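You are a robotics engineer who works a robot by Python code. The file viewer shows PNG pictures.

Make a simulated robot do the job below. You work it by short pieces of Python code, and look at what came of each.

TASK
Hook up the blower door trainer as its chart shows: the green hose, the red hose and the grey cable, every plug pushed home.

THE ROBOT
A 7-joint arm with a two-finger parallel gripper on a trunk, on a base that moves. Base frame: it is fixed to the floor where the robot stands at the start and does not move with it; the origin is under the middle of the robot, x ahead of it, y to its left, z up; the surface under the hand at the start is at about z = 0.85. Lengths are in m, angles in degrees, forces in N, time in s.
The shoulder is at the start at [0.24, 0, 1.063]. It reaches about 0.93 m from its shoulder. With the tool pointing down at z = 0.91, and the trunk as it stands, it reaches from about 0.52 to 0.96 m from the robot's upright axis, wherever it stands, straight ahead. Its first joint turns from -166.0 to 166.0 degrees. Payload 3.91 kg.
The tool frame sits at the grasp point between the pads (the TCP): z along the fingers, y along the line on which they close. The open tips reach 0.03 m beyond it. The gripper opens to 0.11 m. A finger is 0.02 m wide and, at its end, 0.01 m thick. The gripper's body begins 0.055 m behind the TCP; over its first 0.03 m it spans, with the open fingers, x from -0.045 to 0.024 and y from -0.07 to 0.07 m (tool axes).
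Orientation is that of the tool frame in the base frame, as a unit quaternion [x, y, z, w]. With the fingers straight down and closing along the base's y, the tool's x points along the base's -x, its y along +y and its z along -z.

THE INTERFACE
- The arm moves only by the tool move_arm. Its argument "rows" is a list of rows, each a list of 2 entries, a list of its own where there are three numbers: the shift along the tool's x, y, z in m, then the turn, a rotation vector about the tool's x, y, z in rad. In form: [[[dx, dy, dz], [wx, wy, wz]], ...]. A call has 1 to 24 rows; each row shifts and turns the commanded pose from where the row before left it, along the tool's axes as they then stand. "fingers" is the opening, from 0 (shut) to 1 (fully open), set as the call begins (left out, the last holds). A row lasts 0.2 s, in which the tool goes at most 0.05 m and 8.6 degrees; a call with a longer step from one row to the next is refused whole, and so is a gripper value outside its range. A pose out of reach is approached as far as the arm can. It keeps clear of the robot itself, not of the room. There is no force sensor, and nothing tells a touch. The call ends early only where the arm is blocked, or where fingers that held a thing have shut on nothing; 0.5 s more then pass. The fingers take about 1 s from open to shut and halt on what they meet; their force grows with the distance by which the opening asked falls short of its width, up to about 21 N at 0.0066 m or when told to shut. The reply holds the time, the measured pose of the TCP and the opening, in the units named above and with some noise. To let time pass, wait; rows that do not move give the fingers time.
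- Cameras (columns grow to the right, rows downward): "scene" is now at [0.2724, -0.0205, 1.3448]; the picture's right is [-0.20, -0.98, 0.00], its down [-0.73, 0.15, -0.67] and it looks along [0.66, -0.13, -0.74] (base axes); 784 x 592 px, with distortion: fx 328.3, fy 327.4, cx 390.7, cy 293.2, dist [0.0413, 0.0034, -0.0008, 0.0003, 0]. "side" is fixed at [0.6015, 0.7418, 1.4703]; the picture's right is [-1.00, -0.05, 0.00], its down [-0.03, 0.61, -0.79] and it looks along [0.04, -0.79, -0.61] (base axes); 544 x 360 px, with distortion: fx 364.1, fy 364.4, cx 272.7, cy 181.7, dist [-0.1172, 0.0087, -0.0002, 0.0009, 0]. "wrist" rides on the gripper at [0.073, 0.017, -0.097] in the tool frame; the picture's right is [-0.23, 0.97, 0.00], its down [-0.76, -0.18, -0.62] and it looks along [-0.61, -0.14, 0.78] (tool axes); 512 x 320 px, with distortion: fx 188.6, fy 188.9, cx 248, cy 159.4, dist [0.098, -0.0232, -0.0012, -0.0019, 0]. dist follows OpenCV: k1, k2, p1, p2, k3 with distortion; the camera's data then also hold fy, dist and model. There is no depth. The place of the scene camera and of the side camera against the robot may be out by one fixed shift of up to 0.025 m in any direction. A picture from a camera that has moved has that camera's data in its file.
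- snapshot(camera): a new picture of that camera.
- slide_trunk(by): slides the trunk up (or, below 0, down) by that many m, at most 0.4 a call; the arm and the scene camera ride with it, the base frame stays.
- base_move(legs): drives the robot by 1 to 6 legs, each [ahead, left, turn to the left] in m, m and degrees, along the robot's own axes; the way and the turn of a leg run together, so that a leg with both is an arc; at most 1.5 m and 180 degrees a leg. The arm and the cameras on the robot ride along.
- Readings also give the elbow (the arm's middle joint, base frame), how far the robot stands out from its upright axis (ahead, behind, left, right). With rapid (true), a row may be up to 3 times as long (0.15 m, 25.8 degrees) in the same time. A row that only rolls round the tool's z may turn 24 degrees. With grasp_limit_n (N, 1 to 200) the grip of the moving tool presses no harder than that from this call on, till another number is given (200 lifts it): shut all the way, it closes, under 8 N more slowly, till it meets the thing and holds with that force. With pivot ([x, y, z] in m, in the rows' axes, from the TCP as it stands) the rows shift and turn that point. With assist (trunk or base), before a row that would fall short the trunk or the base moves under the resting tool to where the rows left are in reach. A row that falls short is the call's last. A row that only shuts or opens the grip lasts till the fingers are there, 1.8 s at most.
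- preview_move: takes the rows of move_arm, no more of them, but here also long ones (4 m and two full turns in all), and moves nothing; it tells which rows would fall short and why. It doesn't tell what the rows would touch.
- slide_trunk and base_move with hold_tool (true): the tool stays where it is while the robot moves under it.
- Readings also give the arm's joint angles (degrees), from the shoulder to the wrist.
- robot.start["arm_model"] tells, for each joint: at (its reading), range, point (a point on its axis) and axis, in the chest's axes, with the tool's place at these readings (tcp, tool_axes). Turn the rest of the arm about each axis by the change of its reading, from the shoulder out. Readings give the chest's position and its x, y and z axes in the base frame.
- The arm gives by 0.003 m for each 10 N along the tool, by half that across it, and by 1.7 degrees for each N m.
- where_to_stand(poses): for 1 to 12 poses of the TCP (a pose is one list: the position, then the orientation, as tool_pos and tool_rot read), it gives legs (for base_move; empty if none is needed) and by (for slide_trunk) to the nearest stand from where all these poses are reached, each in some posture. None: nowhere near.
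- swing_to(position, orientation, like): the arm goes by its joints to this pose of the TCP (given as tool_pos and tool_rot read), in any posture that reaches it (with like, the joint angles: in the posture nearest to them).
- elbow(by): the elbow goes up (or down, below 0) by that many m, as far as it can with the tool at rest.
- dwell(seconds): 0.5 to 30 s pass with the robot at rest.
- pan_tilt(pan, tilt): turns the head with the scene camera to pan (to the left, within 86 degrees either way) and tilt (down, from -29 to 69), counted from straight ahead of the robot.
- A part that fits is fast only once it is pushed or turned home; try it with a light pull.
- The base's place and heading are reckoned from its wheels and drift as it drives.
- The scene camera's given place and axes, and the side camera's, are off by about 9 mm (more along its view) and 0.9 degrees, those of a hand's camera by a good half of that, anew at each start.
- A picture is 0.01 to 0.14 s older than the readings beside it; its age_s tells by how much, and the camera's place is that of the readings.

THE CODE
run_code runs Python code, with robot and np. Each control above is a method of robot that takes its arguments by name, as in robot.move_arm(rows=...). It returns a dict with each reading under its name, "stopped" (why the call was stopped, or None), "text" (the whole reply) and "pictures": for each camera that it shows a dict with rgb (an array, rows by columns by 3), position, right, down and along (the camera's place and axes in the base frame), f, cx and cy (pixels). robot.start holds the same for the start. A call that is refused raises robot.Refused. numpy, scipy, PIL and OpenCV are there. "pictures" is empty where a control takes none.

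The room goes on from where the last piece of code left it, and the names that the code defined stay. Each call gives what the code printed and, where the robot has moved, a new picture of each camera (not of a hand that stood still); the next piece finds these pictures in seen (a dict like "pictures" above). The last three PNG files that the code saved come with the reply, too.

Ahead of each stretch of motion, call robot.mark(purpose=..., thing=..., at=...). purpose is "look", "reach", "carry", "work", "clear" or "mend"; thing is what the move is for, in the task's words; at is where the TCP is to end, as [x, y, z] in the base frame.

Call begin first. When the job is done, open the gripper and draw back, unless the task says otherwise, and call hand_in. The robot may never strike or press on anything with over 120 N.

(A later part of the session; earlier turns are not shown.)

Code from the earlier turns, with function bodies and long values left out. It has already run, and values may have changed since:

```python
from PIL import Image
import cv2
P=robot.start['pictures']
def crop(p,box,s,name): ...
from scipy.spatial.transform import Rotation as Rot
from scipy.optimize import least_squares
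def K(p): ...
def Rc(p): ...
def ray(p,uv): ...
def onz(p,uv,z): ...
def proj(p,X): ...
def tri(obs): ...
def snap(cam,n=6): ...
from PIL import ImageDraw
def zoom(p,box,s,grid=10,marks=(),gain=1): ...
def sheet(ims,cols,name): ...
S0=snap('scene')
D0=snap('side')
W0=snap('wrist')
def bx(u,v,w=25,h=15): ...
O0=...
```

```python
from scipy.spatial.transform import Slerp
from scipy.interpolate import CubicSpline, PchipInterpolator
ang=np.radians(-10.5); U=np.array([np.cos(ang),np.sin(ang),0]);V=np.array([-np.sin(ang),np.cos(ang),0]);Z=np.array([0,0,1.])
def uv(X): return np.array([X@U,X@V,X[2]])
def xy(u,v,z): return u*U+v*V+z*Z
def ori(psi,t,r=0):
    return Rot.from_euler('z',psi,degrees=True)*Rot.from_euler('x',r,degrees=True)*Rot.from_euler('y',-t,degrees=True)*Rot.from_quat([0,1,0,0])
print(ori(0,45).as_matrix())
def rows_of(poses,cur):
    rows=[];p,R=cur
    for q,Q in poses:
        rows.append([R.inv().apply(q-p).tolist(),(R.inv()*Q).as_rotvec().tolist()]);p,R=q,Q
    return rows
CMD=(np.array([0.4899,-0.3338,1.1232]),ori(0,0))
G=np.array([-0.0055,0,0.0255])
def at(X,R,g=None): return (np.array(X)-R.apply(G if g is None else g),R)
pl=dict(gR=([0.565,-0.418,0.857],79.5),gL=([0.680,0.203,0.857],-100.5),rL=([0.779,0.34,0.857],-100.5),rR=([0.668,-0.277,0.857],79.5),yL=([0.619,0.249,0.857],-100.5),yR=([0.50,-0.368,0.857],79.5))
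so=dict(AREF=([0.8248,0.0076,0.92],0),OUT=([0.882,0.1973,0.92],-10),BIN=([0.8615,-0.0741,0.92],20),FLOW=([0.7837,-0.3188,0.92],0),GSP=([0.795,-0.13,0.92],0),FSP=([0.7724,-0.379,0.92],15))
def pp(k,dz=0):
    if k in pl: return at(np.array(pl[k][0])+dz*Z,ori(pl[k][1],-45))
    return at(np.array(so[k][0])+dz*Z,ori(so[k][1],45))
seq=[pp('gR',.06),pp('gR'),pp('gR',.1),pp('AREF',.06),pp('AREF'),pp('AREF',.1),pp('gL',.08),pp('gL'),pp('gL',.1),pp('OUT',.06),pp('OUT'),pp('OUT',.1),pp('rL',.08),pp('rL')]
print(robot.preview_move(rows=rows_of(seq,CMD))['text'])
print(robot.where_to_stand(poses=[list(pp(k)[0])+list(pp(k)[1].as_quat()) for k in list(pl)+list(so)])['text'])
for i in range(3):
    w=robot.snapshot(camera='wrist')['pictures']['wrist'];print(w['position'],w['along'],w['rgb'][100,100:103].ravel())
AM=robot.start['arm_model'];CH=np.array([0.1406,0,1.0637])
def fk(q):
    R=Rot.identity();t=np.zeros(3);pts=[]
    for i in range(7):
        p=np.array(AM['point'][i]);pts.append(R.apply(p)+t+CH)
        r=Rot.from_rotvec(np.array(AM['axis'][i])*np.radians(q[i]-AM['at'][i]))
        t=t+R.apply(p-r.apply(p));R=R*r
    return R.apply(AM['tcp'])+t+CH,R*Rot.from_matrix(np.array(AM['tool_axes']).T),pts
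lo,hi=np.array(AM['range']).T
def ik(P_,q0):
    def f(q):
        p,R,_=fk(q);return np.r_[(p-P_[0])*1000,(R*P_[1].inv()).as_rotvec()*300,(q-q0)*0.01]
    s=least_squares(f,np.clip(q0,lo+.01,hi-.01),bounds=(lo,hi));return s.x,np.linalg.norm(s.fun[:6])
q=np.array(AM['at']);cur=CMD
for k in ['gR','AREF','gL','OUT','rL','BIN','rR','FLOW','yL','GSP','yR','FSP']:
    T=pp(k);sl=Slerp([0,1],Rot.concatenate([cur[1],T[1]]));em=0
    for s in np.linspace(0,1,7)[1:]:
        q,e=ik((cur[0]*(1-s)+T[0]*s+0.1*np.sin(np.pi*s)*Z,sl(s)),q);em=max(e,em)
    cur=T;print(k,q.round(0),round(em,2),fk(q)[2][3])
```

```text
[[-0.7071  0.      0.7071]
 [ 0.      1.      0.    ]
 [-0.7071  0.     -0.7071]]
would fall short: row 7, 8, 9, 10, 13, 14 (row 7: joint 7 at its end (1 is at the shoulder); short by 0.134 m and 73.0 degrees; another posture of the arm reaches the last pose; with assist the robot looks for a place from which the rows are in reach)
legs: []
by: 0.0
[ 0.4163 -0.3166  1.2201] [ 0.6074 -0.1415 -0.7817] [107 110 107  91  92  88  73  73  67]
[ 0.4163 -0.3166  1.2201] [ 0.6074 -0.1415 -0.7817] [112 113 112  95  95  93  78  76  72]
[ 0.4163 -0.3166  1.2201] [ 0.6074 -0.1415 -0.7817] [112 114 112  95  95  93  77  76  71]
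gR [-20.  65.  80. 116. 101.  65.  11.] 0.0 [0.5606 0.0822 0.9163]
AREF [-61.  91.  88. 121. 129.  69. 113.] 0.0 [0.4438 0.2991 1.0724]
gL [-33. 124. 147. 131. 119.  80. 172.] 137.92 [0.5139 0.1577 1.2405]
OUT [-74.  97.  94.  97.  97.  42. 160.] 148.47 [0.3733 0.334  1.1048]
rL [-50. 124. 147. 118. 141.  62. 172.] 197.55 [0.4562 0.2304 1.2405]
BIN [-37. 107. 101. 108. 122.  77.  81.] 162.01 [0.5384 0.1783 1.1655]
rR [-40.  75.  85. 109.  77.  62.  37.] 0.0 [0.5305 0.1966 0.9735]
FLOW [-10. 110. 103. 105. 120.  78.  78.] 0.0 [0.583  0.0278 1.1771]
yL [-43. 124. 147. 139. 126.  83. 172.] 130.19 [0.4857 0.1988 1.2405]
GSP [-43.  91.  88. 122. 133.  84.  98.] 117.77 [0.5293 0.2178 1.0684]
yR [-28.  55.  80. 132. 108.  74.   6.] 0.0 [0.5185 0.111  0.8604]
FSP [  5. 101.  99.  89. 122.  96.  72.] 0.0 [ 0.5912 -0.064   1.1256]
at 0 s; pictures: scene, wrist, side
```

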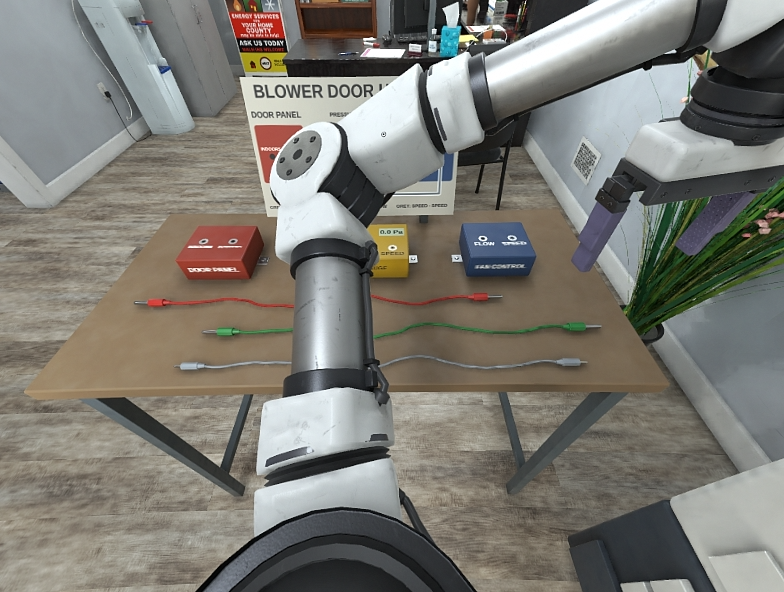

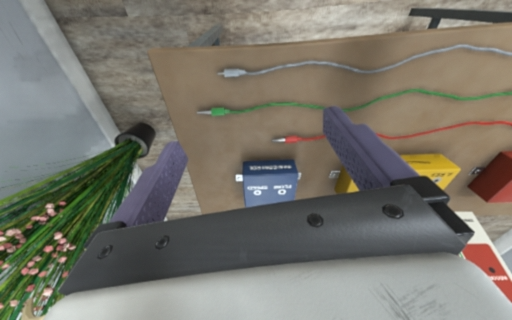

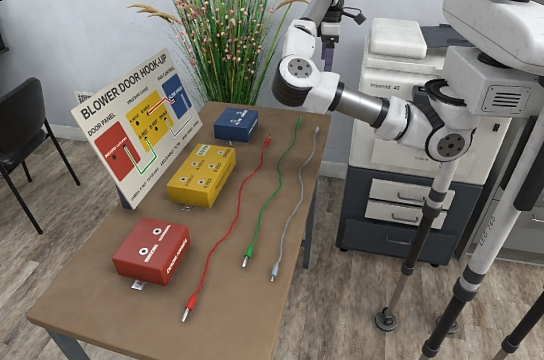

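```python
AX=np.array(AM['axis']);AX/=np.linalg.norm(AX,axis=1)[:,None];PT=np.array(AM['point']);AT=np.array(AM['at'])
RT0=Rot.from_matrix(np.array(AM['tool_axes']).T).as_matrix();TCP0=np.array(AM['tcp'])
def fkm(q,ch=None):
    ch=CH if ch is None else ch
    R=np.eye(3);t=np.zeros(3);pts=[];axs=[]
    for i in range(7):
        pts.append(R@PT[i]+t+ch);axs.append(R@AX[i])
        r=cv2.Rodrigues(AX[i]*np.radians(q[i]-AT[i]))[0]
        t=t+R@(PT[i]-r@PT[i]);R=R@r
    return R@TCP0+t+ch,R@RT0,np.array(pts),np.array(axs)
def wrap(a): return (a+180)%360-180
def ik_e(T,ez,q0,ch=None):
    q=np.array(q0,float);Rt=T[1].as_matrix()
    for it in range(80):
        p,R,pts,axs=fkm(q,ch)
        e=np.r_[T[0]-p,cv2.Rodrigues(Rt@R.T)[0].ravel()*.3,ez-pts[3][2]]
        if np.linalg.norm(e)<1e-5: return wrap(q),True
        J=np.zeros((7,7));J[:3]=np.cross(axs,p-pts).T;J[3:6]=axs.T*.3;J[6,:3]=np.cross(axs[:3],pts[3]-pts[:3])[:,2]
        d=np.degrees(np.linalg.solve(J.T@J+1e-5*np.eye(7),J.T@e));q+=d*min(1,20/np.abs(d).max())
    return wrap(q),False
def flip(q): q=q.copy();q[4]+=180;q[5]*=-1;q[6]+=180;return wrap(q)
def ok(q): return np.minimum(q-lo,hi-q).min()
for dz in (0,0.1):
  print('trunk',dz)
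  for k in ['gR','AREF','gL','OUT','rL','BIN','rR','FLOW','yL','GSP','yR','FSP']:
    for side in (1,-1):
      for ez in (1.05,1.2):
        q,c=ik_e(pp(k),ez+dz,[-40*side,95,90*side,100,100*side,60,50],CH+dz*Z)
        if q[5]<0:q=flip(q)
        print(k,side,ez+dz,q.round(0),c,'margin',round(ok(q)),'flip',round(ok(flip(q))))
```

```text
trunk 0
gR 1 1.05 [-22.  88.  95. 116.  88.  42.   9.] True margin 31 flip 1
gR 1 1.2 [-15. 114. 114. 116.  53.  16.  28.] True margin 10 flip 10
gR -1 1.05 [  95.   88.  -95.  116. -133.  109.  117.] True margin 6 flip 6
gR -1 1.2 [  88.  114. -114.  116. -114.   87.  131.] True margin 10 flip 10
AREF 1 1.05 [-61.  87.  86. 121. 130.  72. 116.] True margin 26 flip 26
AREF 1 1.2 [-59. 113. 102. 121. 123.  51.  98.] True margin 11 flip 11
AREF -1 1.05 [  59.   87.  -86.  121. -131.   74. -114.] True margin 26 flip 26
AREF -1 1.2 [  57.  113. -102.  121. -123.   53.  -97.] True margin 11 flip 11
gL 1 1.05 [ -67.   88.   95.  121.  129.  116. -127.] True margin -1 flip -1
gL 1 1.2 [ -61.  114.  112.  121.  110.   93. -140.] True margin 10 flip 10
gL -1 1.05 [ 54.  88. -95. 121. -81.  43. -18.] True margin 26 flip 10
gL -1 1.2 [  48.  114. -112.  121.  -45.   18.  -42.] True margin 10 flip 10
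OUT 1 1.05 [-74.  87.  85.  97. 104.  51. 163.] True margin 9 flip 37
OUT 1 1.2 [-70. 114. 111.  97.  81.  24. 161.] True margin 10 flip 10
OUT -1 1.05 [  23.   87.  -85.   97. -137.   89.  -98.] True margin 26 flip 26
OUT -1 1.2 [  19.  114. -111.   97. -116.   67.  -81.] True margin 10 flip 10
rL 1 1.05 [ -67.   88.   94.   94.  135.   99. -105.] True margin 16 flip 16
rL 1 1.2 [ -57.  115.  124.   94.  109.   75. -120.] True margin 9 flip 9
rL -1 1.05 [ 27.  88. -94.  94. -79.  42. -19.] True margin 36 flip 11
rL -1 1.2 [  18.  115. -124.   94.  -19.   20.  -55.] True margin 9 flip 3
BIN 1 1.05 [-38.  87.  86. 108. 136.  93.  94.] True margin 22 flip 22
BIN 1 1.2 [-35. 114. 106. 108. 119.  72.  77.] True margin 10 flip 10
BIN -1 1.05 [  69.   87.  -86.  107. -107.   52. -157.] True margin 15 flip 37
BIN -1 1.2 [  67.  114. -106.  107.  -93.   26. -150.] True margin 10 flip 10
rR 1 1.05 [-40.  88.  95. 109.  65.  49.  43.] True margin 36 flip 35
rR 1 1.2 [-33. 115. 116. 109.  20.  30.  74.] True margin 9 flip 4
rR -1 1.05 [  69.   88.  -95.  109. -124.  120.  133.] True margin -5 flip -5
rR -1 1.2 [  62.  115. -116.  109. -101.   95.  144.] True margin 9 flip 9
FLOW 1 1.05 [-12.  87.  86. 105. 137.  95.  91.] True margin 20 flip 20
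FLOW 1 1.2 [ -9. 114. 107. 105. 117.  74.  75.] True margin 10 flip 10
FLOW -1 1.05 [  93.   87.  -86.  105. -103.   51. -164.] True margin 8 flip 37
FLOW -1 1.2 [  90.  114. -107.  105.  -84.   24. -162.] True margin 10 flip 10
yL 1 1.05 [ -80.   88.   96.  131.  132.  114. -123.] True margin 1 flip 1
yL 1 1.2 [ -74.  114.  110.  131.  116.   92. -138.] True margin 10 flip 10
yL -1 1.05 [ 51.  88. -96. 131. -96.  41.   1.] True margin 16 flip -7
yL -1 1.2 [  45.  114. -110.  131.  -84.   15.    2.] True margin 10 flip -6
GSP 1 1.05 [-42.  87.  86. 122. 134.  86. 101.] True margin 25 flip 25
GSP 1 1.2 [-41. 113. 101. 122. 124.  66.  84.] True margin 11 flip 11
GSP -1 1.05 [  80.   87.  -86.  122. -123.   63. -130.] True margin 25 flip 25
GSP -1 1.2 [  78.  113. -101.  122. -119.   40. -113.] True margin 11 flip 11
yR 1 1.05 [-30.  88.  96. 132.  97.  41.  -3.] True margin 15 flip -5
yR 1 1.2 [-24. 114. 110. 132.  87.  15.  -5.] True margin 10 flip -3
yR -1 1.05 [ 102.   88.  -96.  131. -132.  114.  123.] True margin 1 flip 1
yR -1 1.2 [  96.  114. -110.  131. -116.   92.  138.] True margin 10 flip 10
FSP 1 1.05 [  4.  87.  85.  89. 137. 106.  80.] True margin 9 flip 9
FSP 1 1.2 [  9. 115. 115.  89. 107.  83.  66.] True margin 9 flip 9
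FSP -1 1.05 [ 93.  87. -85.  89. -76.  53. 156.] True margin 16 flip 37
FSP -1 1.2 [  88.  115. -115.   89.  -27.   31.  130.] True margin 9 flip 9
trunk 0.1
gR 1 1.1500000000000001 [-18.  90. 111. 112.  91.  26.  10.] True margin 34 flip 2
gR 1 1.3 [  1. 116. 138. 112. -67.   8. 147.] True margin 8 flip 8
gR -1 1.1500000000000001 [  91.   90. -111.  112. -135.   97.  128.] True margin 18 flip 18
gR -1 1.3 [  72.  116. -138.  112. -115.   71.  146.] True margin 8 flip 8
AREF 1 1.1500000000000001 [-60.  89. 103. 119. 141.  61. 105.] True margin 23 flip 28
AREF 1 1.3 [-49. 115. 122. 119. 142.  43.  77.] True margin 9 flip 9
AREF -1 1.1500000000000001 [  58.   89. -103.  119. -142.   63. -103.] True margin 22 flip 28
AREF -1 1.3 [  47.  115. -122.  119. -141.   45.  -75.] True margin 9 flip 9
gL 1 1.1500000000000001 [ -63.   90.  112.  117.  131.  104. -137.] True margin 11 flip 11
gL 1 1.3 [ -45.  116.  136.  117.  111.   77. -153.] True margin 8 flip 8
gL -1 1.1500000000000001 [  50.   90. -112.  117.  -84.   27.  -23.] True margin 30 flip 15
gL -1 1.3 [  32.  116. -136.  117.   46.    9. -135.] True margin 8 flip 8
OUT 1 1.1500000000000001 [-73.  89. 101.  96. 108.  36. 157.] True margin 15 flip 35
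OUT 1 1.3 [-59. 116. 133.  96. 101.   6. 136.] True margin 8 flip 8
OUT -1 1.1500000000000001 [  22.   89. -101.   96. -138.   78.  -86.] True margin 26 flip 35
OUT -1 1.3 [   8.  116. -133.   96. -119.   54.  -66.] True margin 8 flip 8
rL 1 1.1500000000000001 [ -63.   90.  110.   90.  133.   87. -116.] True margin 28 flip 28
rL 1 1.3 [ -37.  117.  156.   90.  100.   53. -133.] True margin -9 flip -9
rL -1 1.1500000000000001 [  23.   90. -111.   90.  -70.   27.  -28.] True margin 34 flip 20
rL -1 1.3 [  -3.  117. -156.   90.   62.   23. -126.] True margin -9 flip -9
BIN 1 1.1500000000000001 [-37.  89. 102. 106. 140.  82.  82.] True margin 24 flip 33
BIN 1 1.3 [-25. 116. 127. 106. 124.  60.  62.] True margin 8 flip 8
BIN -1 1.1500000000000001 [  68.   89. -102.  106. -116.   37. -150.] True margin 22 flip 35
BIN -1 1.3 [  56.  116. -127.  106. -128.   11. -112.] True margin 8 flip 8
rR 1 1.1500000000000001 [-36.  90. 111. 105.  58.  35.  55.] True margin 34 flip 34
rR 1 1.3 [-17. 117. 141. 105. -26.  25. 120.] True margin 6 flip 6
rR -1 1.1500000000000001 [  66.   90. -111.  105. -123.  106.  142.] True margin 9 flip 9
rR -1 1.3 [  46.  117. -141.  105.  -97.   75.  154.] True margin 6 flip 6
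FLOW 1 1.1500000000000001 [-11.  89. 102. 104. 139.  84.  80.] True margin 25 flip 31
FLOW 1 1.3 [  1. 116. 128. 104. 121.  62.  60.] True margin 8 flip 8
FLOW -1 1.1500000000000001 [  92.   89. -102.  104. -109.   36. -159.] True margin 13 flip 35
FLOW -1 1.3 [  79.  116. -128.  104. -112.    7. -131.] True margin 8 flip 8
yL 1 1.1500000000000001 [ -76.   90.  114.  126.  137.  103. -134.] True margin 12 flip 12
yL 1 1.3 [ -58.  116.  134.  126.  121.   78. -154.] True margin 8 flip 8
yL -1 1.1500000000000001 [  46.   90. -114.  126. -110.   26.    7.] True margin 21 flip -1
yL -1 1.3 [  28.  116. -134.  126.  141.    8.  134.] True margin 8 flip 8
GSP 1 1.1500000000000001 [-41.  89. 103. 121. 144.  76.  89.] True margin 20 flip 26
GSP 1 1.3 [-31. 115. 122. 121. 137.  57.  66.] True margin 9 flip 9
GSP -1 1.1500000000000001 [  78.   89. -103.  121. -136.   50. -119.] True margin 26 flip 26
GSP -1 1.3 [  68.  115. -122.  121. -146.   32.  -86.] True margin 9 flip 9
yR 1 1.1500000000000001 [-25.  90. 114. 127. 111.  26.  -9.] True margin 20 flip 1
yR 1 1.3 [  -7.  116.  134.  127. -144.    8. -130.] True margin 8 flip 8
yR -1 1.1500000000000001 [  98.   90. -114.  127. -137.  103.  134.] True margin 12 flip 12
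yR -1 1.3 [  80.  116. -134.  127. -121.   78.  154.] True margin 8 flip 8
FSP 1 1.1500000000000001 [  5.  89. 101.  88. 133.  94.  69.] True margin 21 flip 21
FSP 1 1.3 [ 21. 116. 139.  88. 101.  66.  55.] True margin 8 flip 8
FSP -1 1.1500000000000001 [  92.   89. -101.   88.  -68.   38.  148.] True margin 24 flip 35
FSP -1 1.3 [  76.  116. -139.   88.   19.   23.   89.] True margin 8 flip 3
at 0 s; pictures: none, as the robot has not moved
```

```python
for dx,dy,dz in [(0,0,0),(0,0,.06),(-.1,0,0),(-.1,0,.06),(-.1,-.08,0),(0,-.1,0),(0,.1,0)]:
  print('stand',dx,dy,dz)
  for k,dpsi,h in [('gR',0,0),('gR',0,.08),('yR',0,0),('yR',0,.08),('yR',-10,0),('yR',10,0),('gL',0,0),('yL',0,0),('FSP',0,0)]:
      out=[]
      for ez in (1.08,1.14,1.2):
        T=at(np.array(pl[k][0])+h*Z,ori(pl[k][1]+dpsi,-45)) if k in pl else pp(k)
        q,c=ik_e(T,ez+dz,[-40,95,90,100,100,60,50],CH+np.array([dx,dy,dz]))
        if q[5]>0:q=flip(q)
        out.append(q[4:].round(0))
      print(' ',k,dpsi,h,*out)
def showswing(qa,qb):
    a=fkm(qa)[0];b=fkm(qb)[0];d=(b-a)/np.linalg.norm(b-a)
    for s in np.linspace(0,1,9):
        p,R,pts,_=fkm(qa*(1-s)+qb*s);t=np.clip((p-a)@d,0,np.linalg.norm(b-a));print(p,R[:,2].round(2),round(np.linalg.norm(p-a-t*d),3))
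qa=ik_e(pp('AREF',.12),1.17,[-40,95,90,100,100,60,50])[0];qb=flip(ik_e(pp('gL',.15),1.2,[-40,95,90,100,100,60,50])[0]);print(qa,qb);showswing(qa,qb)
qb=flip(ik_e(pp('gR',.1),1.2,[-40,95,90,100,100,60,50])[0]);print(qb);showswing(AT,qb)
```

```text
stand 0 0 0
  gR 0 0 [ -96.  -36. -171.] [-106.  -26. -167.] [-127.  -16. -152.]
  gR 0 0.08 [-100.  -49. -172.] [-109.  -39. -169.] [-122.  -29. -160.]
  yR 0 0 [-84. -36. 176.] [-88. -26. 175.] [-93. -15. 175.]
  yR 0 0.08 [-94. -48. 178.] [-100.  -38.  179.] [-108.  -28. -176.]
  yR -10 0 [-101.  -38. -161.] [-111.  -28. -155.] [-130.  -18. -141.]
  yR 10 0 [-67. -39. 153.] [-65. -30. 146.] [-59. -20. 134.]
  gL 0 0 [ -55. -112.   50.] [ -63. -103.   44.] [-70. -93.  40.]
  yL 0 0 [ -52. -110.   53.] [ -59. -102.   47.] [-64. -92.  42.]
  FSP 0 0 [ -49. -103. -103.] [ -61.  -94. -110.] [ -73.  -83. -114.]
stand 0 0 0.06
  gR 0 0 [ -94.  -27. -170.] [-106.  -16. -164.] [-163.   -6. -115.]
  gR 0 0.08 [ -97.  -39. -171.] [-107.  -29. -167.] [-124.  -19. -155.]
  yR 0 0 [-75. -27. 172.] [-73. -17. 164.] [-47.  -6. 132.]
  yR 0 0.08 [-87. -39. 177.] [-91. -29. 177.] [-98. -18. 179.]
  yR -10 0 [ -98.  -28. -159.] [-111.  -18. -151.] [-155.   -8. -113.]
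  yR 10 0 [-53. -31. 144.] [-44. -23. 129.] [-20. -16.  97.]
  gL 0 0 [ -54. -105.   44.] [-61. -95.  38.] [-69. -84.  32.]
  yL 0 0 [ -48. -104.   46.] [-55. -95.  40.] [-61. -84.  33.]
  FSP 0 0 [ -51.  -95. -110.] [ -63.  -86. -116.] [ -76.  -74. -121.]
stand -0.1 0 0
  gR 0 0 [-116.  -40. -146.] [-134.  -31. -136.] [-164.  -25. -113.]
  gR 0 0.08 [-112.  -52. -153.] [-126.  -43. -146.] [-145.  -35. -133.]
  yR 0 0 [-105.  -38. -157.] [-118.  -28. -150.] [-142.  -19. -132.]
  yR 0 0.08 [-107.  -50. -162.] [-117.  -40. -156.] [-133.  -32. -146.]
  yR -10 0 [-119.  -43. -138.] [-134.  -34. -128.] [-159.  -28. -109.]
  yR 10 0 [-88. -36. 180.] [ -95.  -26. -180.] [-108.  -15. -173.]
  gL 0 0 [ -55. -107.   58.] [-65. -97.  52.] [-75. -86.  48.]
  yL 0 0 [ -52. -106.   58.] [-61. -98.  52.] [-69. -87.  48.]
  FSP 0 0 [-48. -91. -91.] [-64. -81. -98.] [ -83.  -68. -102.]
stand -0.1 0 0.06
  gR 0 0 [-122.  -31. -139.] [-149.  -23. -121.] [163. -21. -83.]
  gR 0 0.08 [-114.  -43. -148.] [-131.  -34. -139.] [-158.  -27. -120.]
  yR 0 0 [-106.  -29. -153.] [-124.  -18. -142.] [-175.  -12.  -98.]
  yR 0 0.08 [-106.  -41. -159.] [-118.  -31. -152.] [-138.  -22. -137.]
  yR -10 0 [-123.  -35. -131.] [-144.  -26. -115.] [178. -22. -85.]
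  yR 10 0 [-83. -27. 177.] [-87. -16. 175.] [-98.  -3. 178.]
  gL 0 0 [-56. -99.  52.] [-66. -89.  46.] [-77. -75.  42.]
  yL 0 0 [-52. -99.  52.] [-60. -90.  46.] [-69. -78.  40.]
  FSP 0 0 [-53. -83. -98.] [ -70.  -73. -104.] [ -94.  -55. -107.]
stand -0.1 -0.08 0
  gR 0 0 [-118.  -42. -141.] [-134.  -33. -130.] [-160.  -27. -111.]
  gR 0 0.08 [-116.  -54. -148.] [-128.  -45. -140.] [-146.  -37. -128.]
  yR 0 0 [-111.  -40. -148.] [-124.  -31. -139.] [-145.  -23. -122.]
  yR 0 0.08 [-113.  -52. -153.] [-123.  -43. -147.] [-138.  -35. -136.]
  yR -10 0 [-122.  -46. -131.] [-136.  -38. -121.] [-157.  -32. -104.]
  yR 10 0 [ -96.  -37. -169.] [-104.  -27. -165.] [-120.  -16. -154.]
  gL 0 0 [ -51. -100.   66.] [-62. -91.  60.] [-72. -80.  55.]
  yL 0 0 [-49. -99.  68.] [-58. -90.  61.] [-66. -80.  56.]
  FSP 0 0 [-48. -92. -92.] [-60. -83. -99.] [ -72.  -72. -104.]
stand 0 -0.1 0
  gR 0 0 [-102.  -38. -160.] [-112.  -28. -154.] [-132.  -18. -139.]
  gR 0 0.08 [-107.  -50. -163.] [-116.  -40. -158.] [-129.  -31. -148.]
  yR 0 0 [ -95.  -37. -166.] [-101.  -27. -163.] [-113.  -17. -155.]
  yR 0 0.08 [-105.  -49. -168.] [-112.  -39. -163.] [-123.  -30. -155.]
  yR -10 0 [-110.  -41. -146.] [-120.  -32. -139.] [-137.  -23. -124.]
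  yR 10 0 [-78. -37. 171.] [-78. -27. 167.] [-74. -16. 160.]
  gL 0 0 [ -50. -103.   63.] [-57. -95.  57.] [-64. -85.  51.]
  yL 0 0 [ -47. -100.   67.] [-53. -92.  61.] [-59. -82.  54.]
  FSP 0 0 [ -49. -103. -104.] [ -58.  -94. -110.] [ -67.  -85. -115.]
stand 0 0.1 0
  gR 0 0 [ -96.  -36. -174.] [-108.  -25. -170.] [-135.  -15. -151.]
  gR 0 0.08 [ -96.  -49. -175.] [-107.  -38. -172.] [-123.  -28. -163.]
  yR 0 0 [-81. -37. 169.] [-85. -26. 167.] [-91. -15. 166.]
  yR 0 0.08 [-88. -49. 172.] [-95. -38. 172.] [-104.  -28.  175.]
  yR -10 0 [ -99.  -37. -167.] [-110.  -26. -162.] [-133.  -17. -146.]
  yR 10 0 [-65. -41. 147.] [-65. -31. 139.] [-60. -21. 127.]
  gL 0 0 [ -63. -119.   37.] [ -71. -109.   32.] [-78. -98.  29.]
  yL 0 0 [ -61. -119.   37.] [ -68. -110.   32.] [-73. -99.  28.]
  FSP 0 0 [ -49.  -99. -100.] [ -67.  -89. -106.] [ -88.  -75. -109.]
[-62.2202 106.0524  78.5041 116.5053 109.6098  69.0857 117.0632] [ -69.0199  111.7627   85.0595  118.7467  -75.2642 -111.4683   56.113 ]
[0.8029 0.0076 1.0541] [ 0.71  0.   -0.71] 0.0
[ 0.7736 -0.0841  1.0573] [ 0.57 -0.47 -0.68] 0.096
[ 0.7574 -0.1424  1.1119] [ 0.49 -0.78 -0.4 ] 0.167
[ 0.7747 -0.1455  1.1832] [ 0.58 -0.81 -0.03] 0.202
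[ 0.8177 -0.0922  1.226 ] [ 0.79 -0.58  0.19] 0.199
[ 0.8543 -0.003   1.2121] [ 0.98 -0.17  0.14] 0.166
[0.8485 0.0899 1.1481] [ 0.95  0.26 -0.16] 0.129
[0.7841 0.1577 1.0717] [ 0.64  0.57 -0.51] 0.077
[0.6773 0.1892 1.0289] [ 0.13  0.7  -0.71] 0.0
[ -21.7256  112.7556   95.2221  115.5207 -122.2823  -32.1373 -161.3613]
[ 0.4899 -0.3338  1.1232] [-0. -0. -1.] 0.0
[ 0.4075 -0.3457  1.1214] [-0.45 -0.05 -0.89] 0.083
[ 0.3462 -0.3615  1.1606] [-0.8  -0.13 -0.58] 0.151
[ 0.3326 -0.3954  1.2179] [-0.93 -0.31 -0.18] 0.194
[ 0.3745 -0.4446  1.2557] [-0.8  -0.59  0.14] 0.208
[ 0.4541 -0.4886  1.2424] [-0.48 -0.85  0.2 ] 0.199
[ 0.5348 -0.502   1.172 ] [-0.16 -0.99 -0.01] 0.175
[ 0.5789 -0.471   1.0694] [-0.01 -0.92 -0.39] 0.105
[ 0.5675 -0.4039  0.9787] [-0.13 -0.7  -0.71] 0.0
at 0 s; pictures: none, as the robot has not moved
```

```python
# state = [X,Y,Z of pad point G, psi, tilt, roll]
ST=np.r_[CMD[0]+CMD[1].apply(G),0,0,0]
def pose(s): return at(s[:3],ori(*s[3:]))
def plan(wps,vmax=0.04,wmax=7.5,ease=True,start=None):
    W=np.array([ST if start is None else start]+[np.r_[w,np.zeros(6-len(w))] for w in wps],float)
    def cost(a,b):
        A,B=pose(a),pose(b);return np.hypot(np.linalg.norm(A[0]-B[0])/vmax,0.0) , np.degrees((A[1].inv()*B[1]).magnitude())/wmax
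    d=np.r_[0,np.cumsum([max(max(cost(W[i],W[i+1])),1e-3) for i in range(len(W)-1)])]
    f=PchipInterpolator(d,W);ss=np.linspace(0,d[-1],200);Sx=f(ss)
    c=np.r_[0,np.cumsum([max(cost(Sx[i],Sx[i+1]))+1e-9 for i in range(199)])]
    n=1
    while True:
        w=np.ones(n)
        if ease and n>=3: w[0]=w[-1]=.5
        if w.sum()>=c[-1]-1e-4: break
        n+=1
    return f(np.interp(np.cumsum(w)/w.sum()*c[-1],c,ss))
LOG=[]
def show(r):
    Rm=Rot.from_quat(r['tool_rot']);P_=pose(ST)
    print('stopped:',r['stopped'],'| t',r['time'],'| err mm',((np.array(r['tool_pos'])-P_[0])*1000).round(1),'deg',np.degrees((Rm*P_[1].inv()).as_rotvec()).round(2),'| grip',r['grip_width'])
    print('  q',r['joint angles'],'elbow',r['elbow'],'chest',r['chest position'],'ST',ST)
def go(wps,vmax=0.04,wmax=7.5,ease=True,mark=None,check=True,**kw):
    global ST,LAST
    Sx=plan(wps,vmax,wmax,ease);assert len(Sx)<=24,len(Sx)
    rows=rows_of([pose(s) for s in Sx],pose(ST))
    if check:
        t=robot.preview_move(rows=rows)['text']
        if 'would fall short' in t and 'row' in t and 'none' not in t.lower(): print('NOT MOVED',t);return None
    if mark: robot.mark(purpose=mark[0],thing=mark[1],at=pose(Sx[-1])[0].tolist())
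    r=robot.move_arm(rows=rows,**kw);ST=Sx[-1].copy();LAST=r;LOG.append((ST.copy(),{k:v for k,v in r.items() if k!='pictures'}));show(r);return r
VW={'w0':W0,'s0':S0,'d0':D0}
W0['tool']=(np.array(robot.start['tool_pos']),Rot.from_quat(robot.start['tool_rot']));W0['cmd']=CMD
def grab(n,cams=('wrist','scene','side'),k=6):
    for c in cams:
        p=snap(c,k);p['tool']=(np.array(LAST['tool_pos']),Rot.from_quat(LAST['tool_rot']));p['cmd']=pose(ST);p['chest']=np.array(LAST['chest position']);p['grip']=LAST['grip_width'];p['q']=LAST['joint angles']
        VW[{'wrist':'w','scene':'s','side':'d'}[c]+str(n)]=p
print(robot.preview_move(rows=rows_of([pose(np.array([0.545,-0.39,0.99,48,-25,0]))],pose(ST)))['text'])
r=go([[0.545,-0.39,0.99,48,-25]],mark=('reach','green hose plug'),fingers=0.36)
if r: print(r['text']);grab(1)
```

```text
every row is in reach
stopped: None | t 2.4 | err mm [-0.2 -0.3  0.2] deg [-0.27  0.06  0.06] | grip 0.0398
  q [-10.0, 95.4, 74.0, 102.5, 66.0, 84.0, 36.5] elbow [0.5989, 0.0311, 1.1078] chest [0.1406, 0.0, 1.0635] ST [  0.545  -0.39    0.99   48.    -25.      0.   ]
time: 2.4
tool_pos: [0.5487, -0.386, 1.0156]
tool_rot: [-0.397, 0.891, -0.09, -0.199]
grip_width: 0.0398
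joint angles: [-10.0, 95.4, 74.0, 102.5, 66.0, 84.0, 36.5]
elbow: [0.5989, 0.0311, 1.1078]
joints allow a turn about the tool's z of: [140.0, -220.0]
trunk travel left (down, up): [-0.578, 0.105]
robot x, y, heading: [-0.0024, -0.0027, -0.0]
stands out: [0.676, 0.34, 0.34, 0.422]
chest position: [0.1406, 0.0, 1.0635]
chest axes: [[1.0, 0.0, 0.0001], [0.0, 1.0, 0.0], [-0.0001, 0.0, 1.0]]
head pan, tilt: [-11.3, 47.8]
at 2 s; pictures: scene, wrist, side
```

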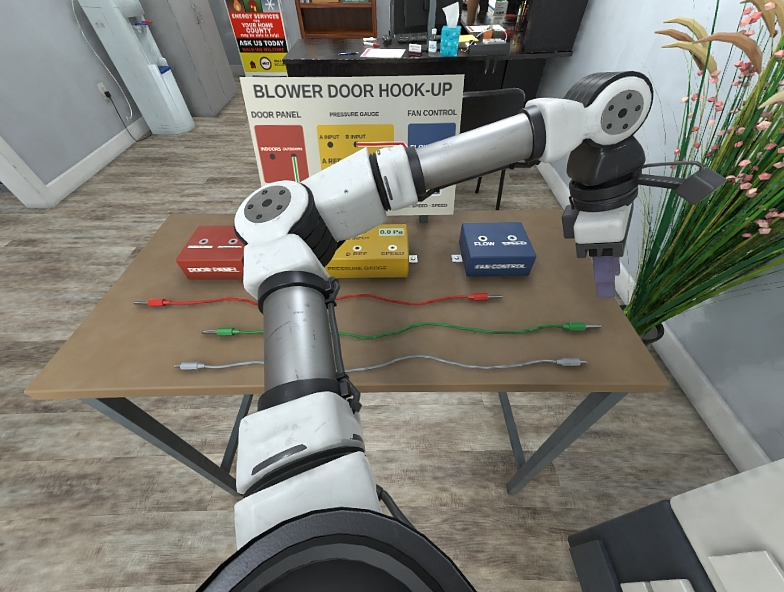

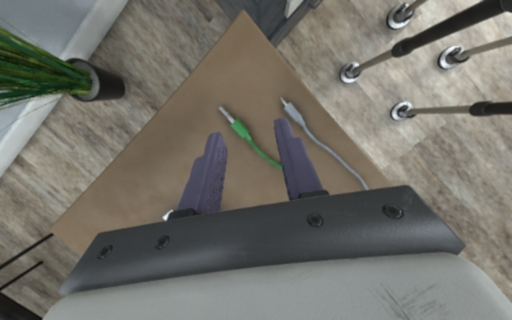

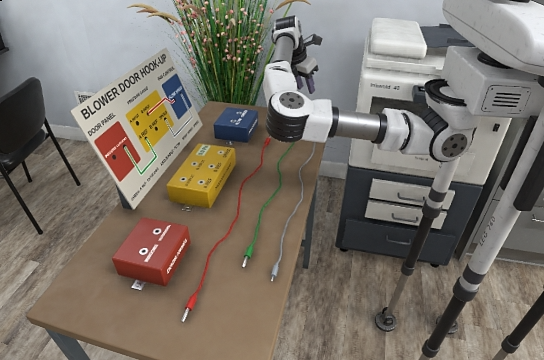

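```python
zoom(VW['w1'],(195,85,320,180),10).save('a.png')
sheet([zoom(VW['w0'],(150,130,200,175),12),zoom(VW['w0'],(312,98,362,143),12),zoom(VW['s1'],(345,225,405,265),10),zoom(VW['s1'],(575,255,635,305),10)],2,'b.png')
zoom(VW['s1'],(540,60,740,310),5,grid=20).save('c.png')
for n,g in (('w0',.1101),('w1',.0398)):
    p=VW[n];t,R=p['tool']
    print(R.inv().apply(p['position']-t),R.inv().as_matrix()@Rc(p))
    for sy in(-1,1):
        for sx in (-1,1): print(n,sx,sy,proj(p,t+R.apply([.01*sx,sy*g/2,.03])))
```

```text
[ 0.0732  0.0167 -0.0973] [[-0.2252 -0.7616 -0.6076]
 [ 0.9743 -0.1762 -0.1403]
 [-0.0003 -0.6236  0.7817]]
w0 -1 -1 [187.0628 155.3685]
w0 1 -1 [175.848  135.2392]
w0 -1 1 [322.2096 129.1886]
w0 1 1 [322.8941 104.0708]
[ 0.074   0.0182 -0.097 ] [[-0.2267 -0.7607 -0.6082]
 [ 0.974  -0.1777 -0.1407]
 [-0.001  -0.6243  0.7812]]
w1 -1 -1 [225.941  148.9192]
w1 1 -1 [217.9678 127.8207]
w1 -1 1 [273.9684 139.5897]
w1 1 1 [270.1089 116.776 ]
at 2 s; pictures: a.png, b.png, c.png
```

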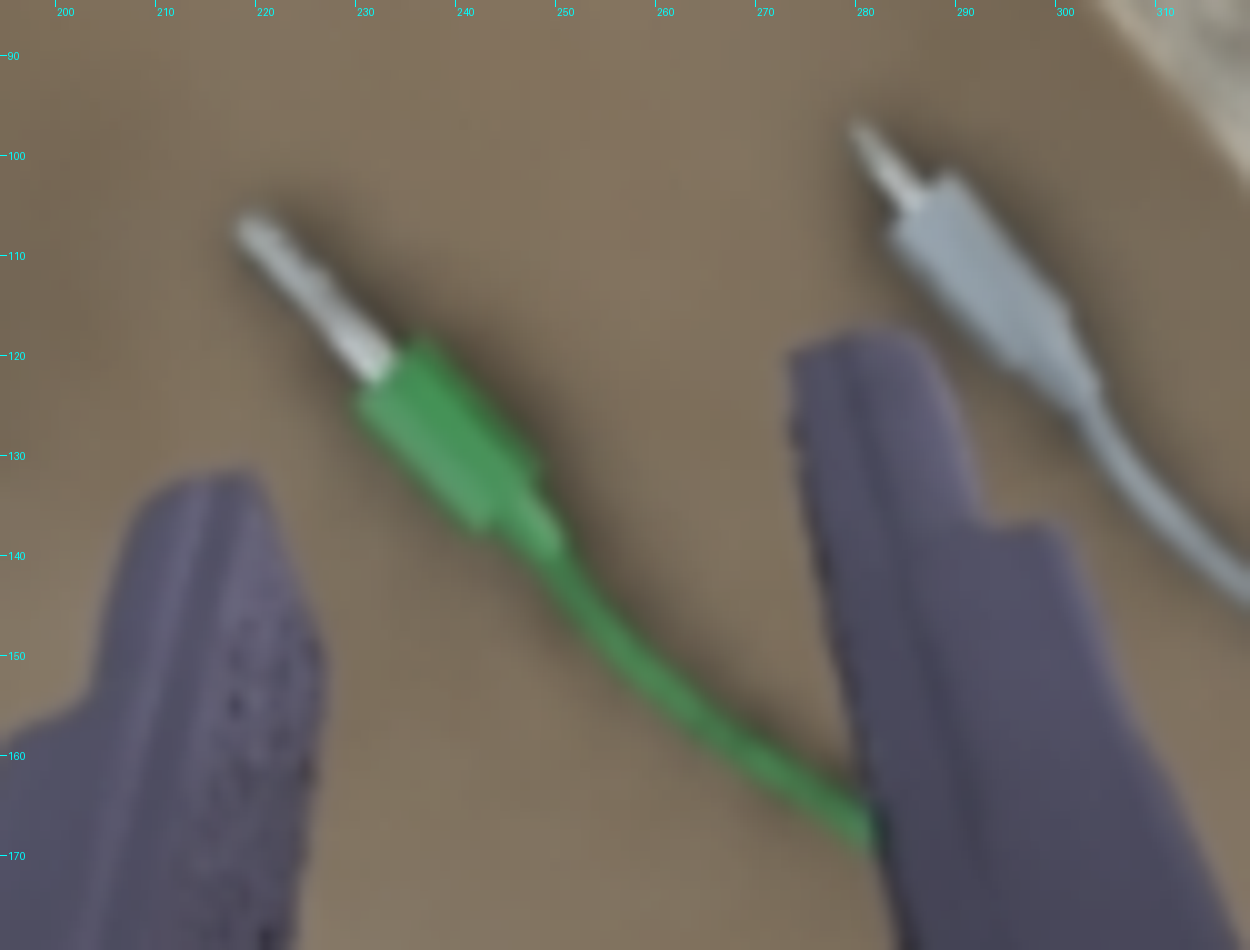

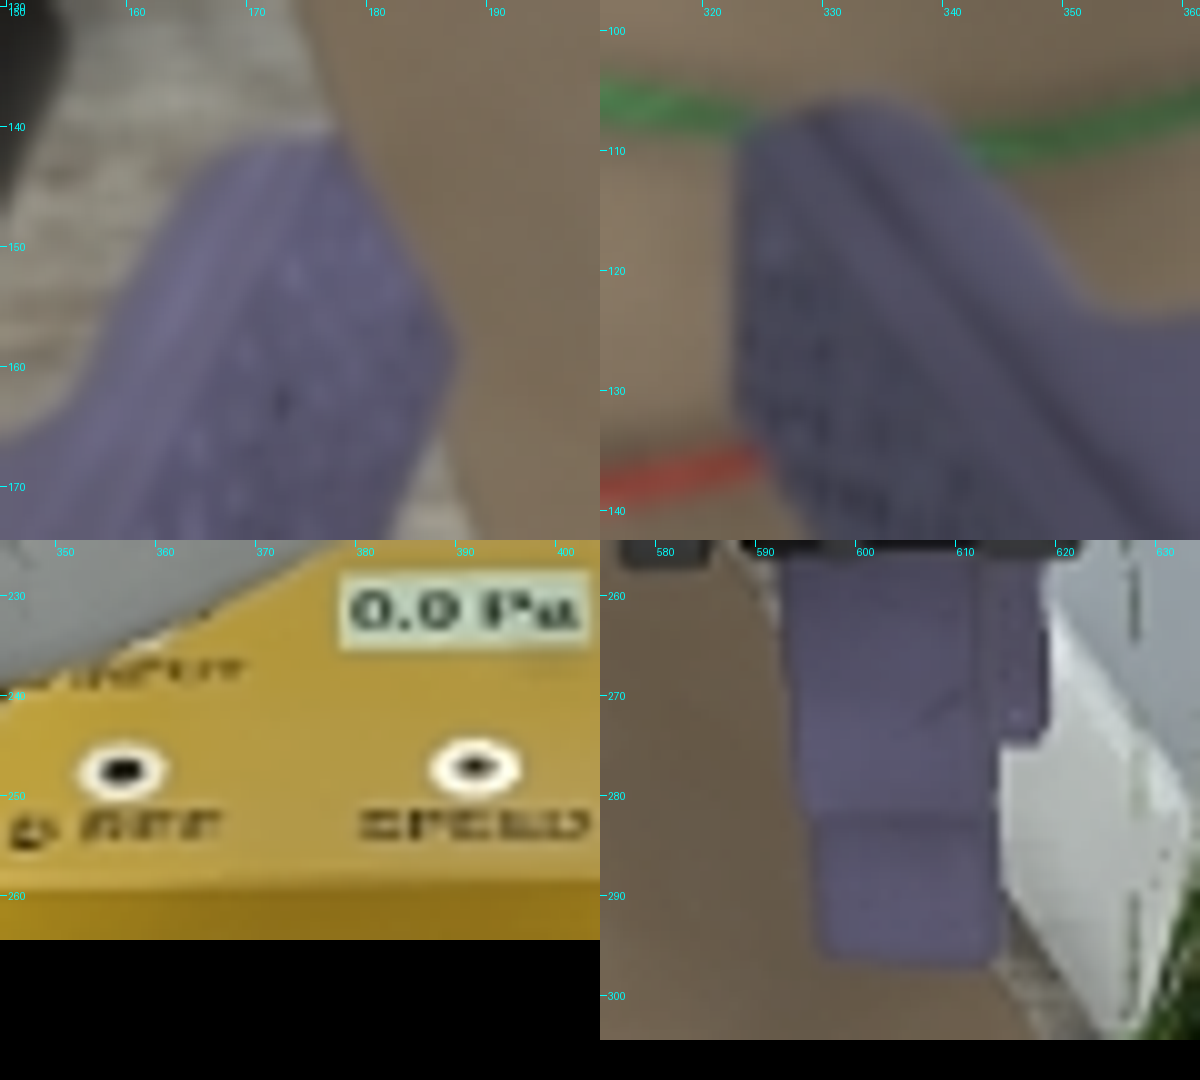

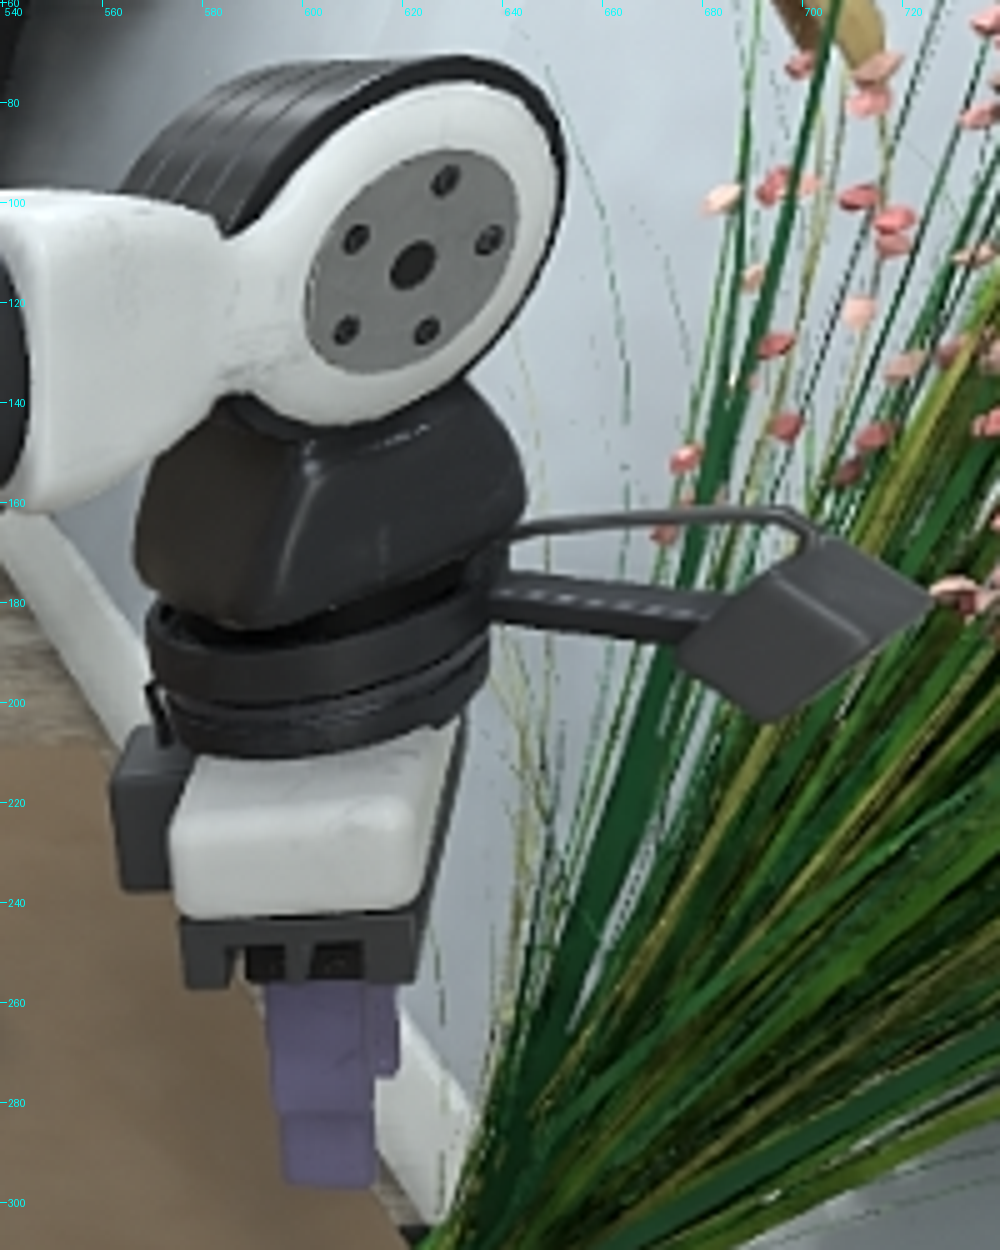

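```python
HE_t=np.array([0.0733,0.017,-0.097]);HE_R=Rot.from_matrix([[-0.226,-0.761,-0.608],[0.974,-0.177,-0.1405],[0,-0.624,0.7815]])
def toolpose(p,n):
    # blend of commanded pose, tool reading and wrist camera reading
    w=VW['w'+n[1:]]
    Rw=Rot.from_matrix(Rc(w))*HE_R.inv();tw=w['position']-w['cmd'][1].apply(HE_t)
    if w.get('loaded'): return (w['tool'][0]+tw)/2,Rot.concatenate([w['tool'][1],Rw]).mean()
    return (w['cmd'][0]+w['tool'][0]+tw)/3,Rot.concatenate([w['cmd'][1],w['tool'][1],Rw]).mean()
def pj(p,c):
    x=c[...,0]/c[...,2];y=c[...,1]/c[...,2];r2=x*x+y*y;k1,k2,p1,p2,k3=p['dist'];d=1+k1*r2+k2*r2*r2
    return np.stack([p['f']*(x*d+2*p1*x*y+p2*(r2+2*x*x))+p['cx'],p['fy']*(y*d+p1*(r2+2*y*y)+2*p2*x*y)+p['cy']],-1)
OBS=[]  # (point name, view, uv, sigma)
for k,o in O0.items():
    for p,u in o:
        n='s0' if p is S0 else 'd0' if p is D0 else 'w0'
        if k=='GSP' and n=='s0': u=(392.0,247.2)
        OBS.append((k,n,u,0.6 if '_' in k else 0.25))
OBS+=[('BREF','s0',(356.7,247.6),.25),('BREF','d0',(211,165.7),.25),('AREF','d0',(200.7,181.5),.25),('AIN','d0',(182.7,178.7),.25),('BIN','d0',(193.8,163.2),.25),
('gR_tip','w1',(218.8,106.3),.5),('gR_face','w1',(233.3,121.4),.5),('yR_tip','w1',(279.8,96.8),.5),('yR_face','w1',(286.5,105.2),.5)]
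FOBS=[('w0',-1,-1,(187.9,159)),('w0',1,-1,(177.8,140.3)),('w0',-1,1,(322.5,132)),('w0',1,1,(322.7,108.2)),('w1',-1,-1,(227.5,151)),('w1',1,-1,(220,131.2)),('w1',1,1,(273,119.7))]
CAL=dict(w=np.zeros(6),s=np.zeros(6),d=np.zeros(6));PTS={};DV={};EX=dict(zs=.903,zp=.857,zy=.856,fw=.0095,fz=.0295,fg=0.)
TP={}
def tp(n,dv=None):
    i=n[1:]
    if i not in TP: t,R=toolpose(None,n);TP[i]=(t,R.as_matrix())
    t,R=TP[i];dv=(DV if dv is None else dv).get(i,np.zeros(6))
    return t+dv[:3],cv2.Rodrigues(dv[3:])[0]@R
def campose(n,cal=None,dv=None):
    c=(CAL if cal is None else cal)[n[0]]
    if n[0]=='w':
        t,R=tp(n,dv);return t+R@(HE_t+c[:3]),R@cv2.Rodrigues(c[3:])[0]@HE_R.as_matrix()
    p=VW[n[0]+'0'];o=p['position']+c[:3]
    if n[0]=='s' and 'chest' in VW[n] and abs(VW[n]['chest'][2]-CH[2])>.001: o=o+Z*(VW[n]['chest'][2]-CH[2])
    return o,cv2.Rodrigues(c[3:])[0]@Rc(p)
def cam(n):
    p=dict(VW[n]);o,R=campose(n);p.update(position=o,right=R[:,0],down=R[:,1],along=R[:,2]);return p
SOCK=['IND','OUT','FLOW','FSP','GSP','AREF','AIN','BIN','BREF']
def BA(verbose=True):
    names=sorted({o[0] for o in OBS});vs=sorted({o[1][1:] for o in OBS if o[1][0]=='w' or o[0][0]=='@'})
    for k in names:
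        if k not in PTS:
            o=[o for o in OBS if o[0]==k][0]
            PTS[k]=np.array([.02,0,.05]) if k[0]=='@' else onz(cam(o[1]),o[2],.903 if k in SOCK else .857)
    ek=list(EX)
    x0=np.r_[CAL['w'],CAL['s'],CAL['d'],[EX[k] for k in ek],np.concatenate([PTS[k] for k in names]),np.concatenate([DV.get(v,np.zeros(6)) for v in vs])]
    def un(x):
        a=18+len(ek);b=a+3*len(names)
        return dict(w=x[:6],s=x[6:12],d=x[12:18]),dict(zip(ek,x[18:a])),dict(zip(names,x[a:b].reshape(-1,3))),dict(zip(vs,x[b:].reshape(-1,6)))
    byv={}
    for i,o in enumerate(OBS): byv.setdefault(o[1],[]).append(i)
    UV=np.array([o[2] for o in OBS],float);SG=np.array([o[3] for o in OBS])[:,None]
    def f(x):
        cal,ex,pts,dv=un(x);pr=np.zeros_like(UV)
        for n,ii in byv.items():
            o,R=campose(n,cal,dv);X=np.array([pts[OBS[i][0]] for i in ii]);m=np.array([OBS[i][0][0]=='@' for i in ii])
            if m.any(): t,Rt=tp(n,dv);X[m]=X[m]@Rt.T+t
            pr[ii]=pj(VW[n],(X-o)@R)
        r=[((pr-UV)/SG).ravel()]
        Rh=cv2.Rodrigues(cal['w'][3:])[0]@HE_R.as_matrix()
        for n,sx,sy,u in FOBS:
            g=VW[n].get('grip',.1101);r.append((pj(W0,(np.array([sx*ex['fw'],sy*(g/2+ex['fg']),ex['fz']])-HE_t-cal['w'][:3])@Rh)-u)/.7)
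        r+=[cal['w']/np.repeat([.003,.006],3),cal['s']/np.repeat([.012,.01],3),cal['d']/np.repeat([.012,.01],3)]
        r.append([(ex['fw']-.0095)/.0005,(ex['fz']-.0295)/.0005,ex['fg']/.0005])
        for k in names:
            if k in SOCK: r.append([(pts[k][2]-ex['zs'])/.0001])
            elif k[:3] in('gR_','gL_','rR_','rL_'): r.append([(pts[k][2]-ex['zp'])/.0004])
            elif k[:3] in('yR_','yL_'): r.append([(pts[k][2]-ex['zy'])/.0004])
        r.append([(ex['zp']-ex['zy']-.0005)/.001])
        for v in vs: r.append(dv[v]/np.repeat([.0003,.0012],3))
        return np.concatenate(r)
    s=least_squares(f,x0,x_scale=.001,loss='soft_l1',f_scale=2,max_nfev=30)
    cal,ex,pts,dv=un(s.x);CAL.update(cal);EX.update(ex);PTS.update(pts);DV.update(dv)
    global COV,NAMES,SD
    COV=np.linalg.pinv(s.jac.T@s.jac,rcond=1e-14);NAMES=names;SD=un(np.sqrt(np.diag(COV)))
    res=s.fun[:2*len(OBS)].reshape(-1,2)
    print('rms',np.sqrt((res**2).mean()).round(2),'big',[(o[0],o[1],(r*o[3]).round(1)) for o,r in zip(OBS,res) if np.abs(r).max()>2.2])
    print({k:(round(v,4),round(SD[1][k]*1000,1)) for k,v in ex.items()})
    if verbose:
        for k in cal: print(k,(cal[k][:3]*1000).round(1),np.degrees(cal[k][3:]).round(2),'+-',(SD[0][k][:3]*1000).round(1))
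        for k in names: print(k,pts[k],uv(pts[k]),(SD[2][k]*1000).round(1))
BA()
```

```text
rms 0.37 big []
{'zs': (np.float64(0.9029), np.float64(3.3)), 'zp': (np.float64(0.856), np.float64(3.5)), 'zy': (np.float64(0.8549), np.float64(3.4)), 'fw': (np.float64(0.0096), np.float64(0.2)), 'fz': (np.float64(0.0295), np.float64(0.5)), 'fg': (np.float64(0.0004), np.float64(0.3))}
w [ 2.9  0.1 -0.8] [-0.14  0.13  0.31] +- [1.  0.6 1.1]
s [ 3.5 -7.7 -7.4] [ 0.75 -0.12 -0.01] +- [3.7 4.  4.2]
d [ 1.2 -2.6 -5.4] [-0.09  0.38 -0.3 ] +- [6.3 7.9 6.1]
AIN [0.8643 0.0046 0.9029] [0.849  0.162  0.9029] [3.4 3.1 3.3]
AREF [0.8151 0.0139 0.9029] [0.7989 0.1622 0.9029] [3.2 3.  3.3]
BIN [ 0.8508 -0.0666  0.9029] [0.8487 0.0895 0.9029] [3.2 2.8 3.3]
BREF [ 0.8014 -0.0566  0.9029] [0.7983 0.0904 0.9029] [2.9 2.4 3.3]
FLOW [ 0.7766 -0.317   0.9029] [ 0.8214 -0.1702  0.9029] [2.3 1.3 3.3]
FSP [ 0.7653 -0.3765  0.9029] [ 0.8211 -0.2307  0.9029] [2.2 1.4 3.3]
GSP [ 0.7874 -0.1273  0.9029] [0.7974 0.0183 0.9029] [2.6 2.  3.3]
IND [0.8886 0.2532 0.9029] [0.8276 0.4109 0.9029] [4.3 4.5 3.3]
OUT [0.8772 0.1941 0.9029] [0.8271 0.3507 0.9029] [4.  4.1 3.3]
gL_face [0.6798 0.2145 0.856 ] [0.6293 0.3348 0.856 ] [3.3 4.3 3.5]
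gL_tip [0.6846 0.2407 0.856 ] [0.6293 0.3614 0.856 ] [3.5 4.5 3.5]
gR_face [ 0.5566 -0.4272  0.856 ] [ 0.6251 -0.3186  0.856 ] [0.9 1.3 3.5]
gR_tip [ 0.5516 -0.456   0.8559] [ 0.6255 -0.3478  0.8559] [0.9 1.5 3.5]
rL_face [0.7789 0.352  0.8561] [0.7017 0.4881 0.8561] [4.2 5.2 3.5]
rL_tip [0.7842 0.3782 0.8558] [0.7022 0.5148 0.8558] [4.3 5.4 3.5]
rR_face [ 0.6585 -0.2886  0.856 ] [ 0.7    -0.1638  0.856 ] [1.8 1.4 3.5]
rR_tip [ 0.6533 -0.3179  0.8559] [ 0.7003 -0.1935  0.8559] [1.7 1.4 3.5]
yL_face [0.6199 0.2616 0.8549] [0.5618 0.3702 0.8549] [3.4 4.6 3.4]
yL_tip [0.6222 0.2733 0.8548] [0.562  0.3821 0.8548] [3.4 4.7 3.4]
yR_face [ 0.4941 -0.3786  0.8549] [ 0.5548 -0.2822  0.8549] [0.9 0.9 3.4]
yR_tip [ 0.4914 -0.3919  0.8548] [ 0.5546 -0.2958  0.8548] [1.  1.  3.4]
at 2 s; pictures: none, as the robot has not moved
```

```python
X=PTS['gR_face']+0.014*V
r=go([[X[0],X[1],0.895,79.5,-45]],vmax=.03,mark=('reach','green hose plug'),fingers=0.32)
if r: grab(2)
zoom(VW['w2'],(195,75,305,185),10).save('a.png')
zoom(VW['s2'],(520,270,620,345),10).save('b.png')
zoom(VW['d2'],(270,70,340,140),12).save('c.png')
```

```text
stopped: None | t 4.0 | err mm [-1.2  0.5 -1.6] deg [ 0.    0.13 -0.  ] | grip 0.0355
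  q [-22.2, 81.8, 85.3, 117.8, 90.0, 53.2, 6.9] elbow [0.5841, 0.1029, 1.0136] chest [0.1406, 0.0, 1.0635] ST [  0.5592  -0.4135   0.895   79.5    -45.       0.    ]
at 4 s; pictures: scene, wrist, side, a.png, b.png, c.png
```

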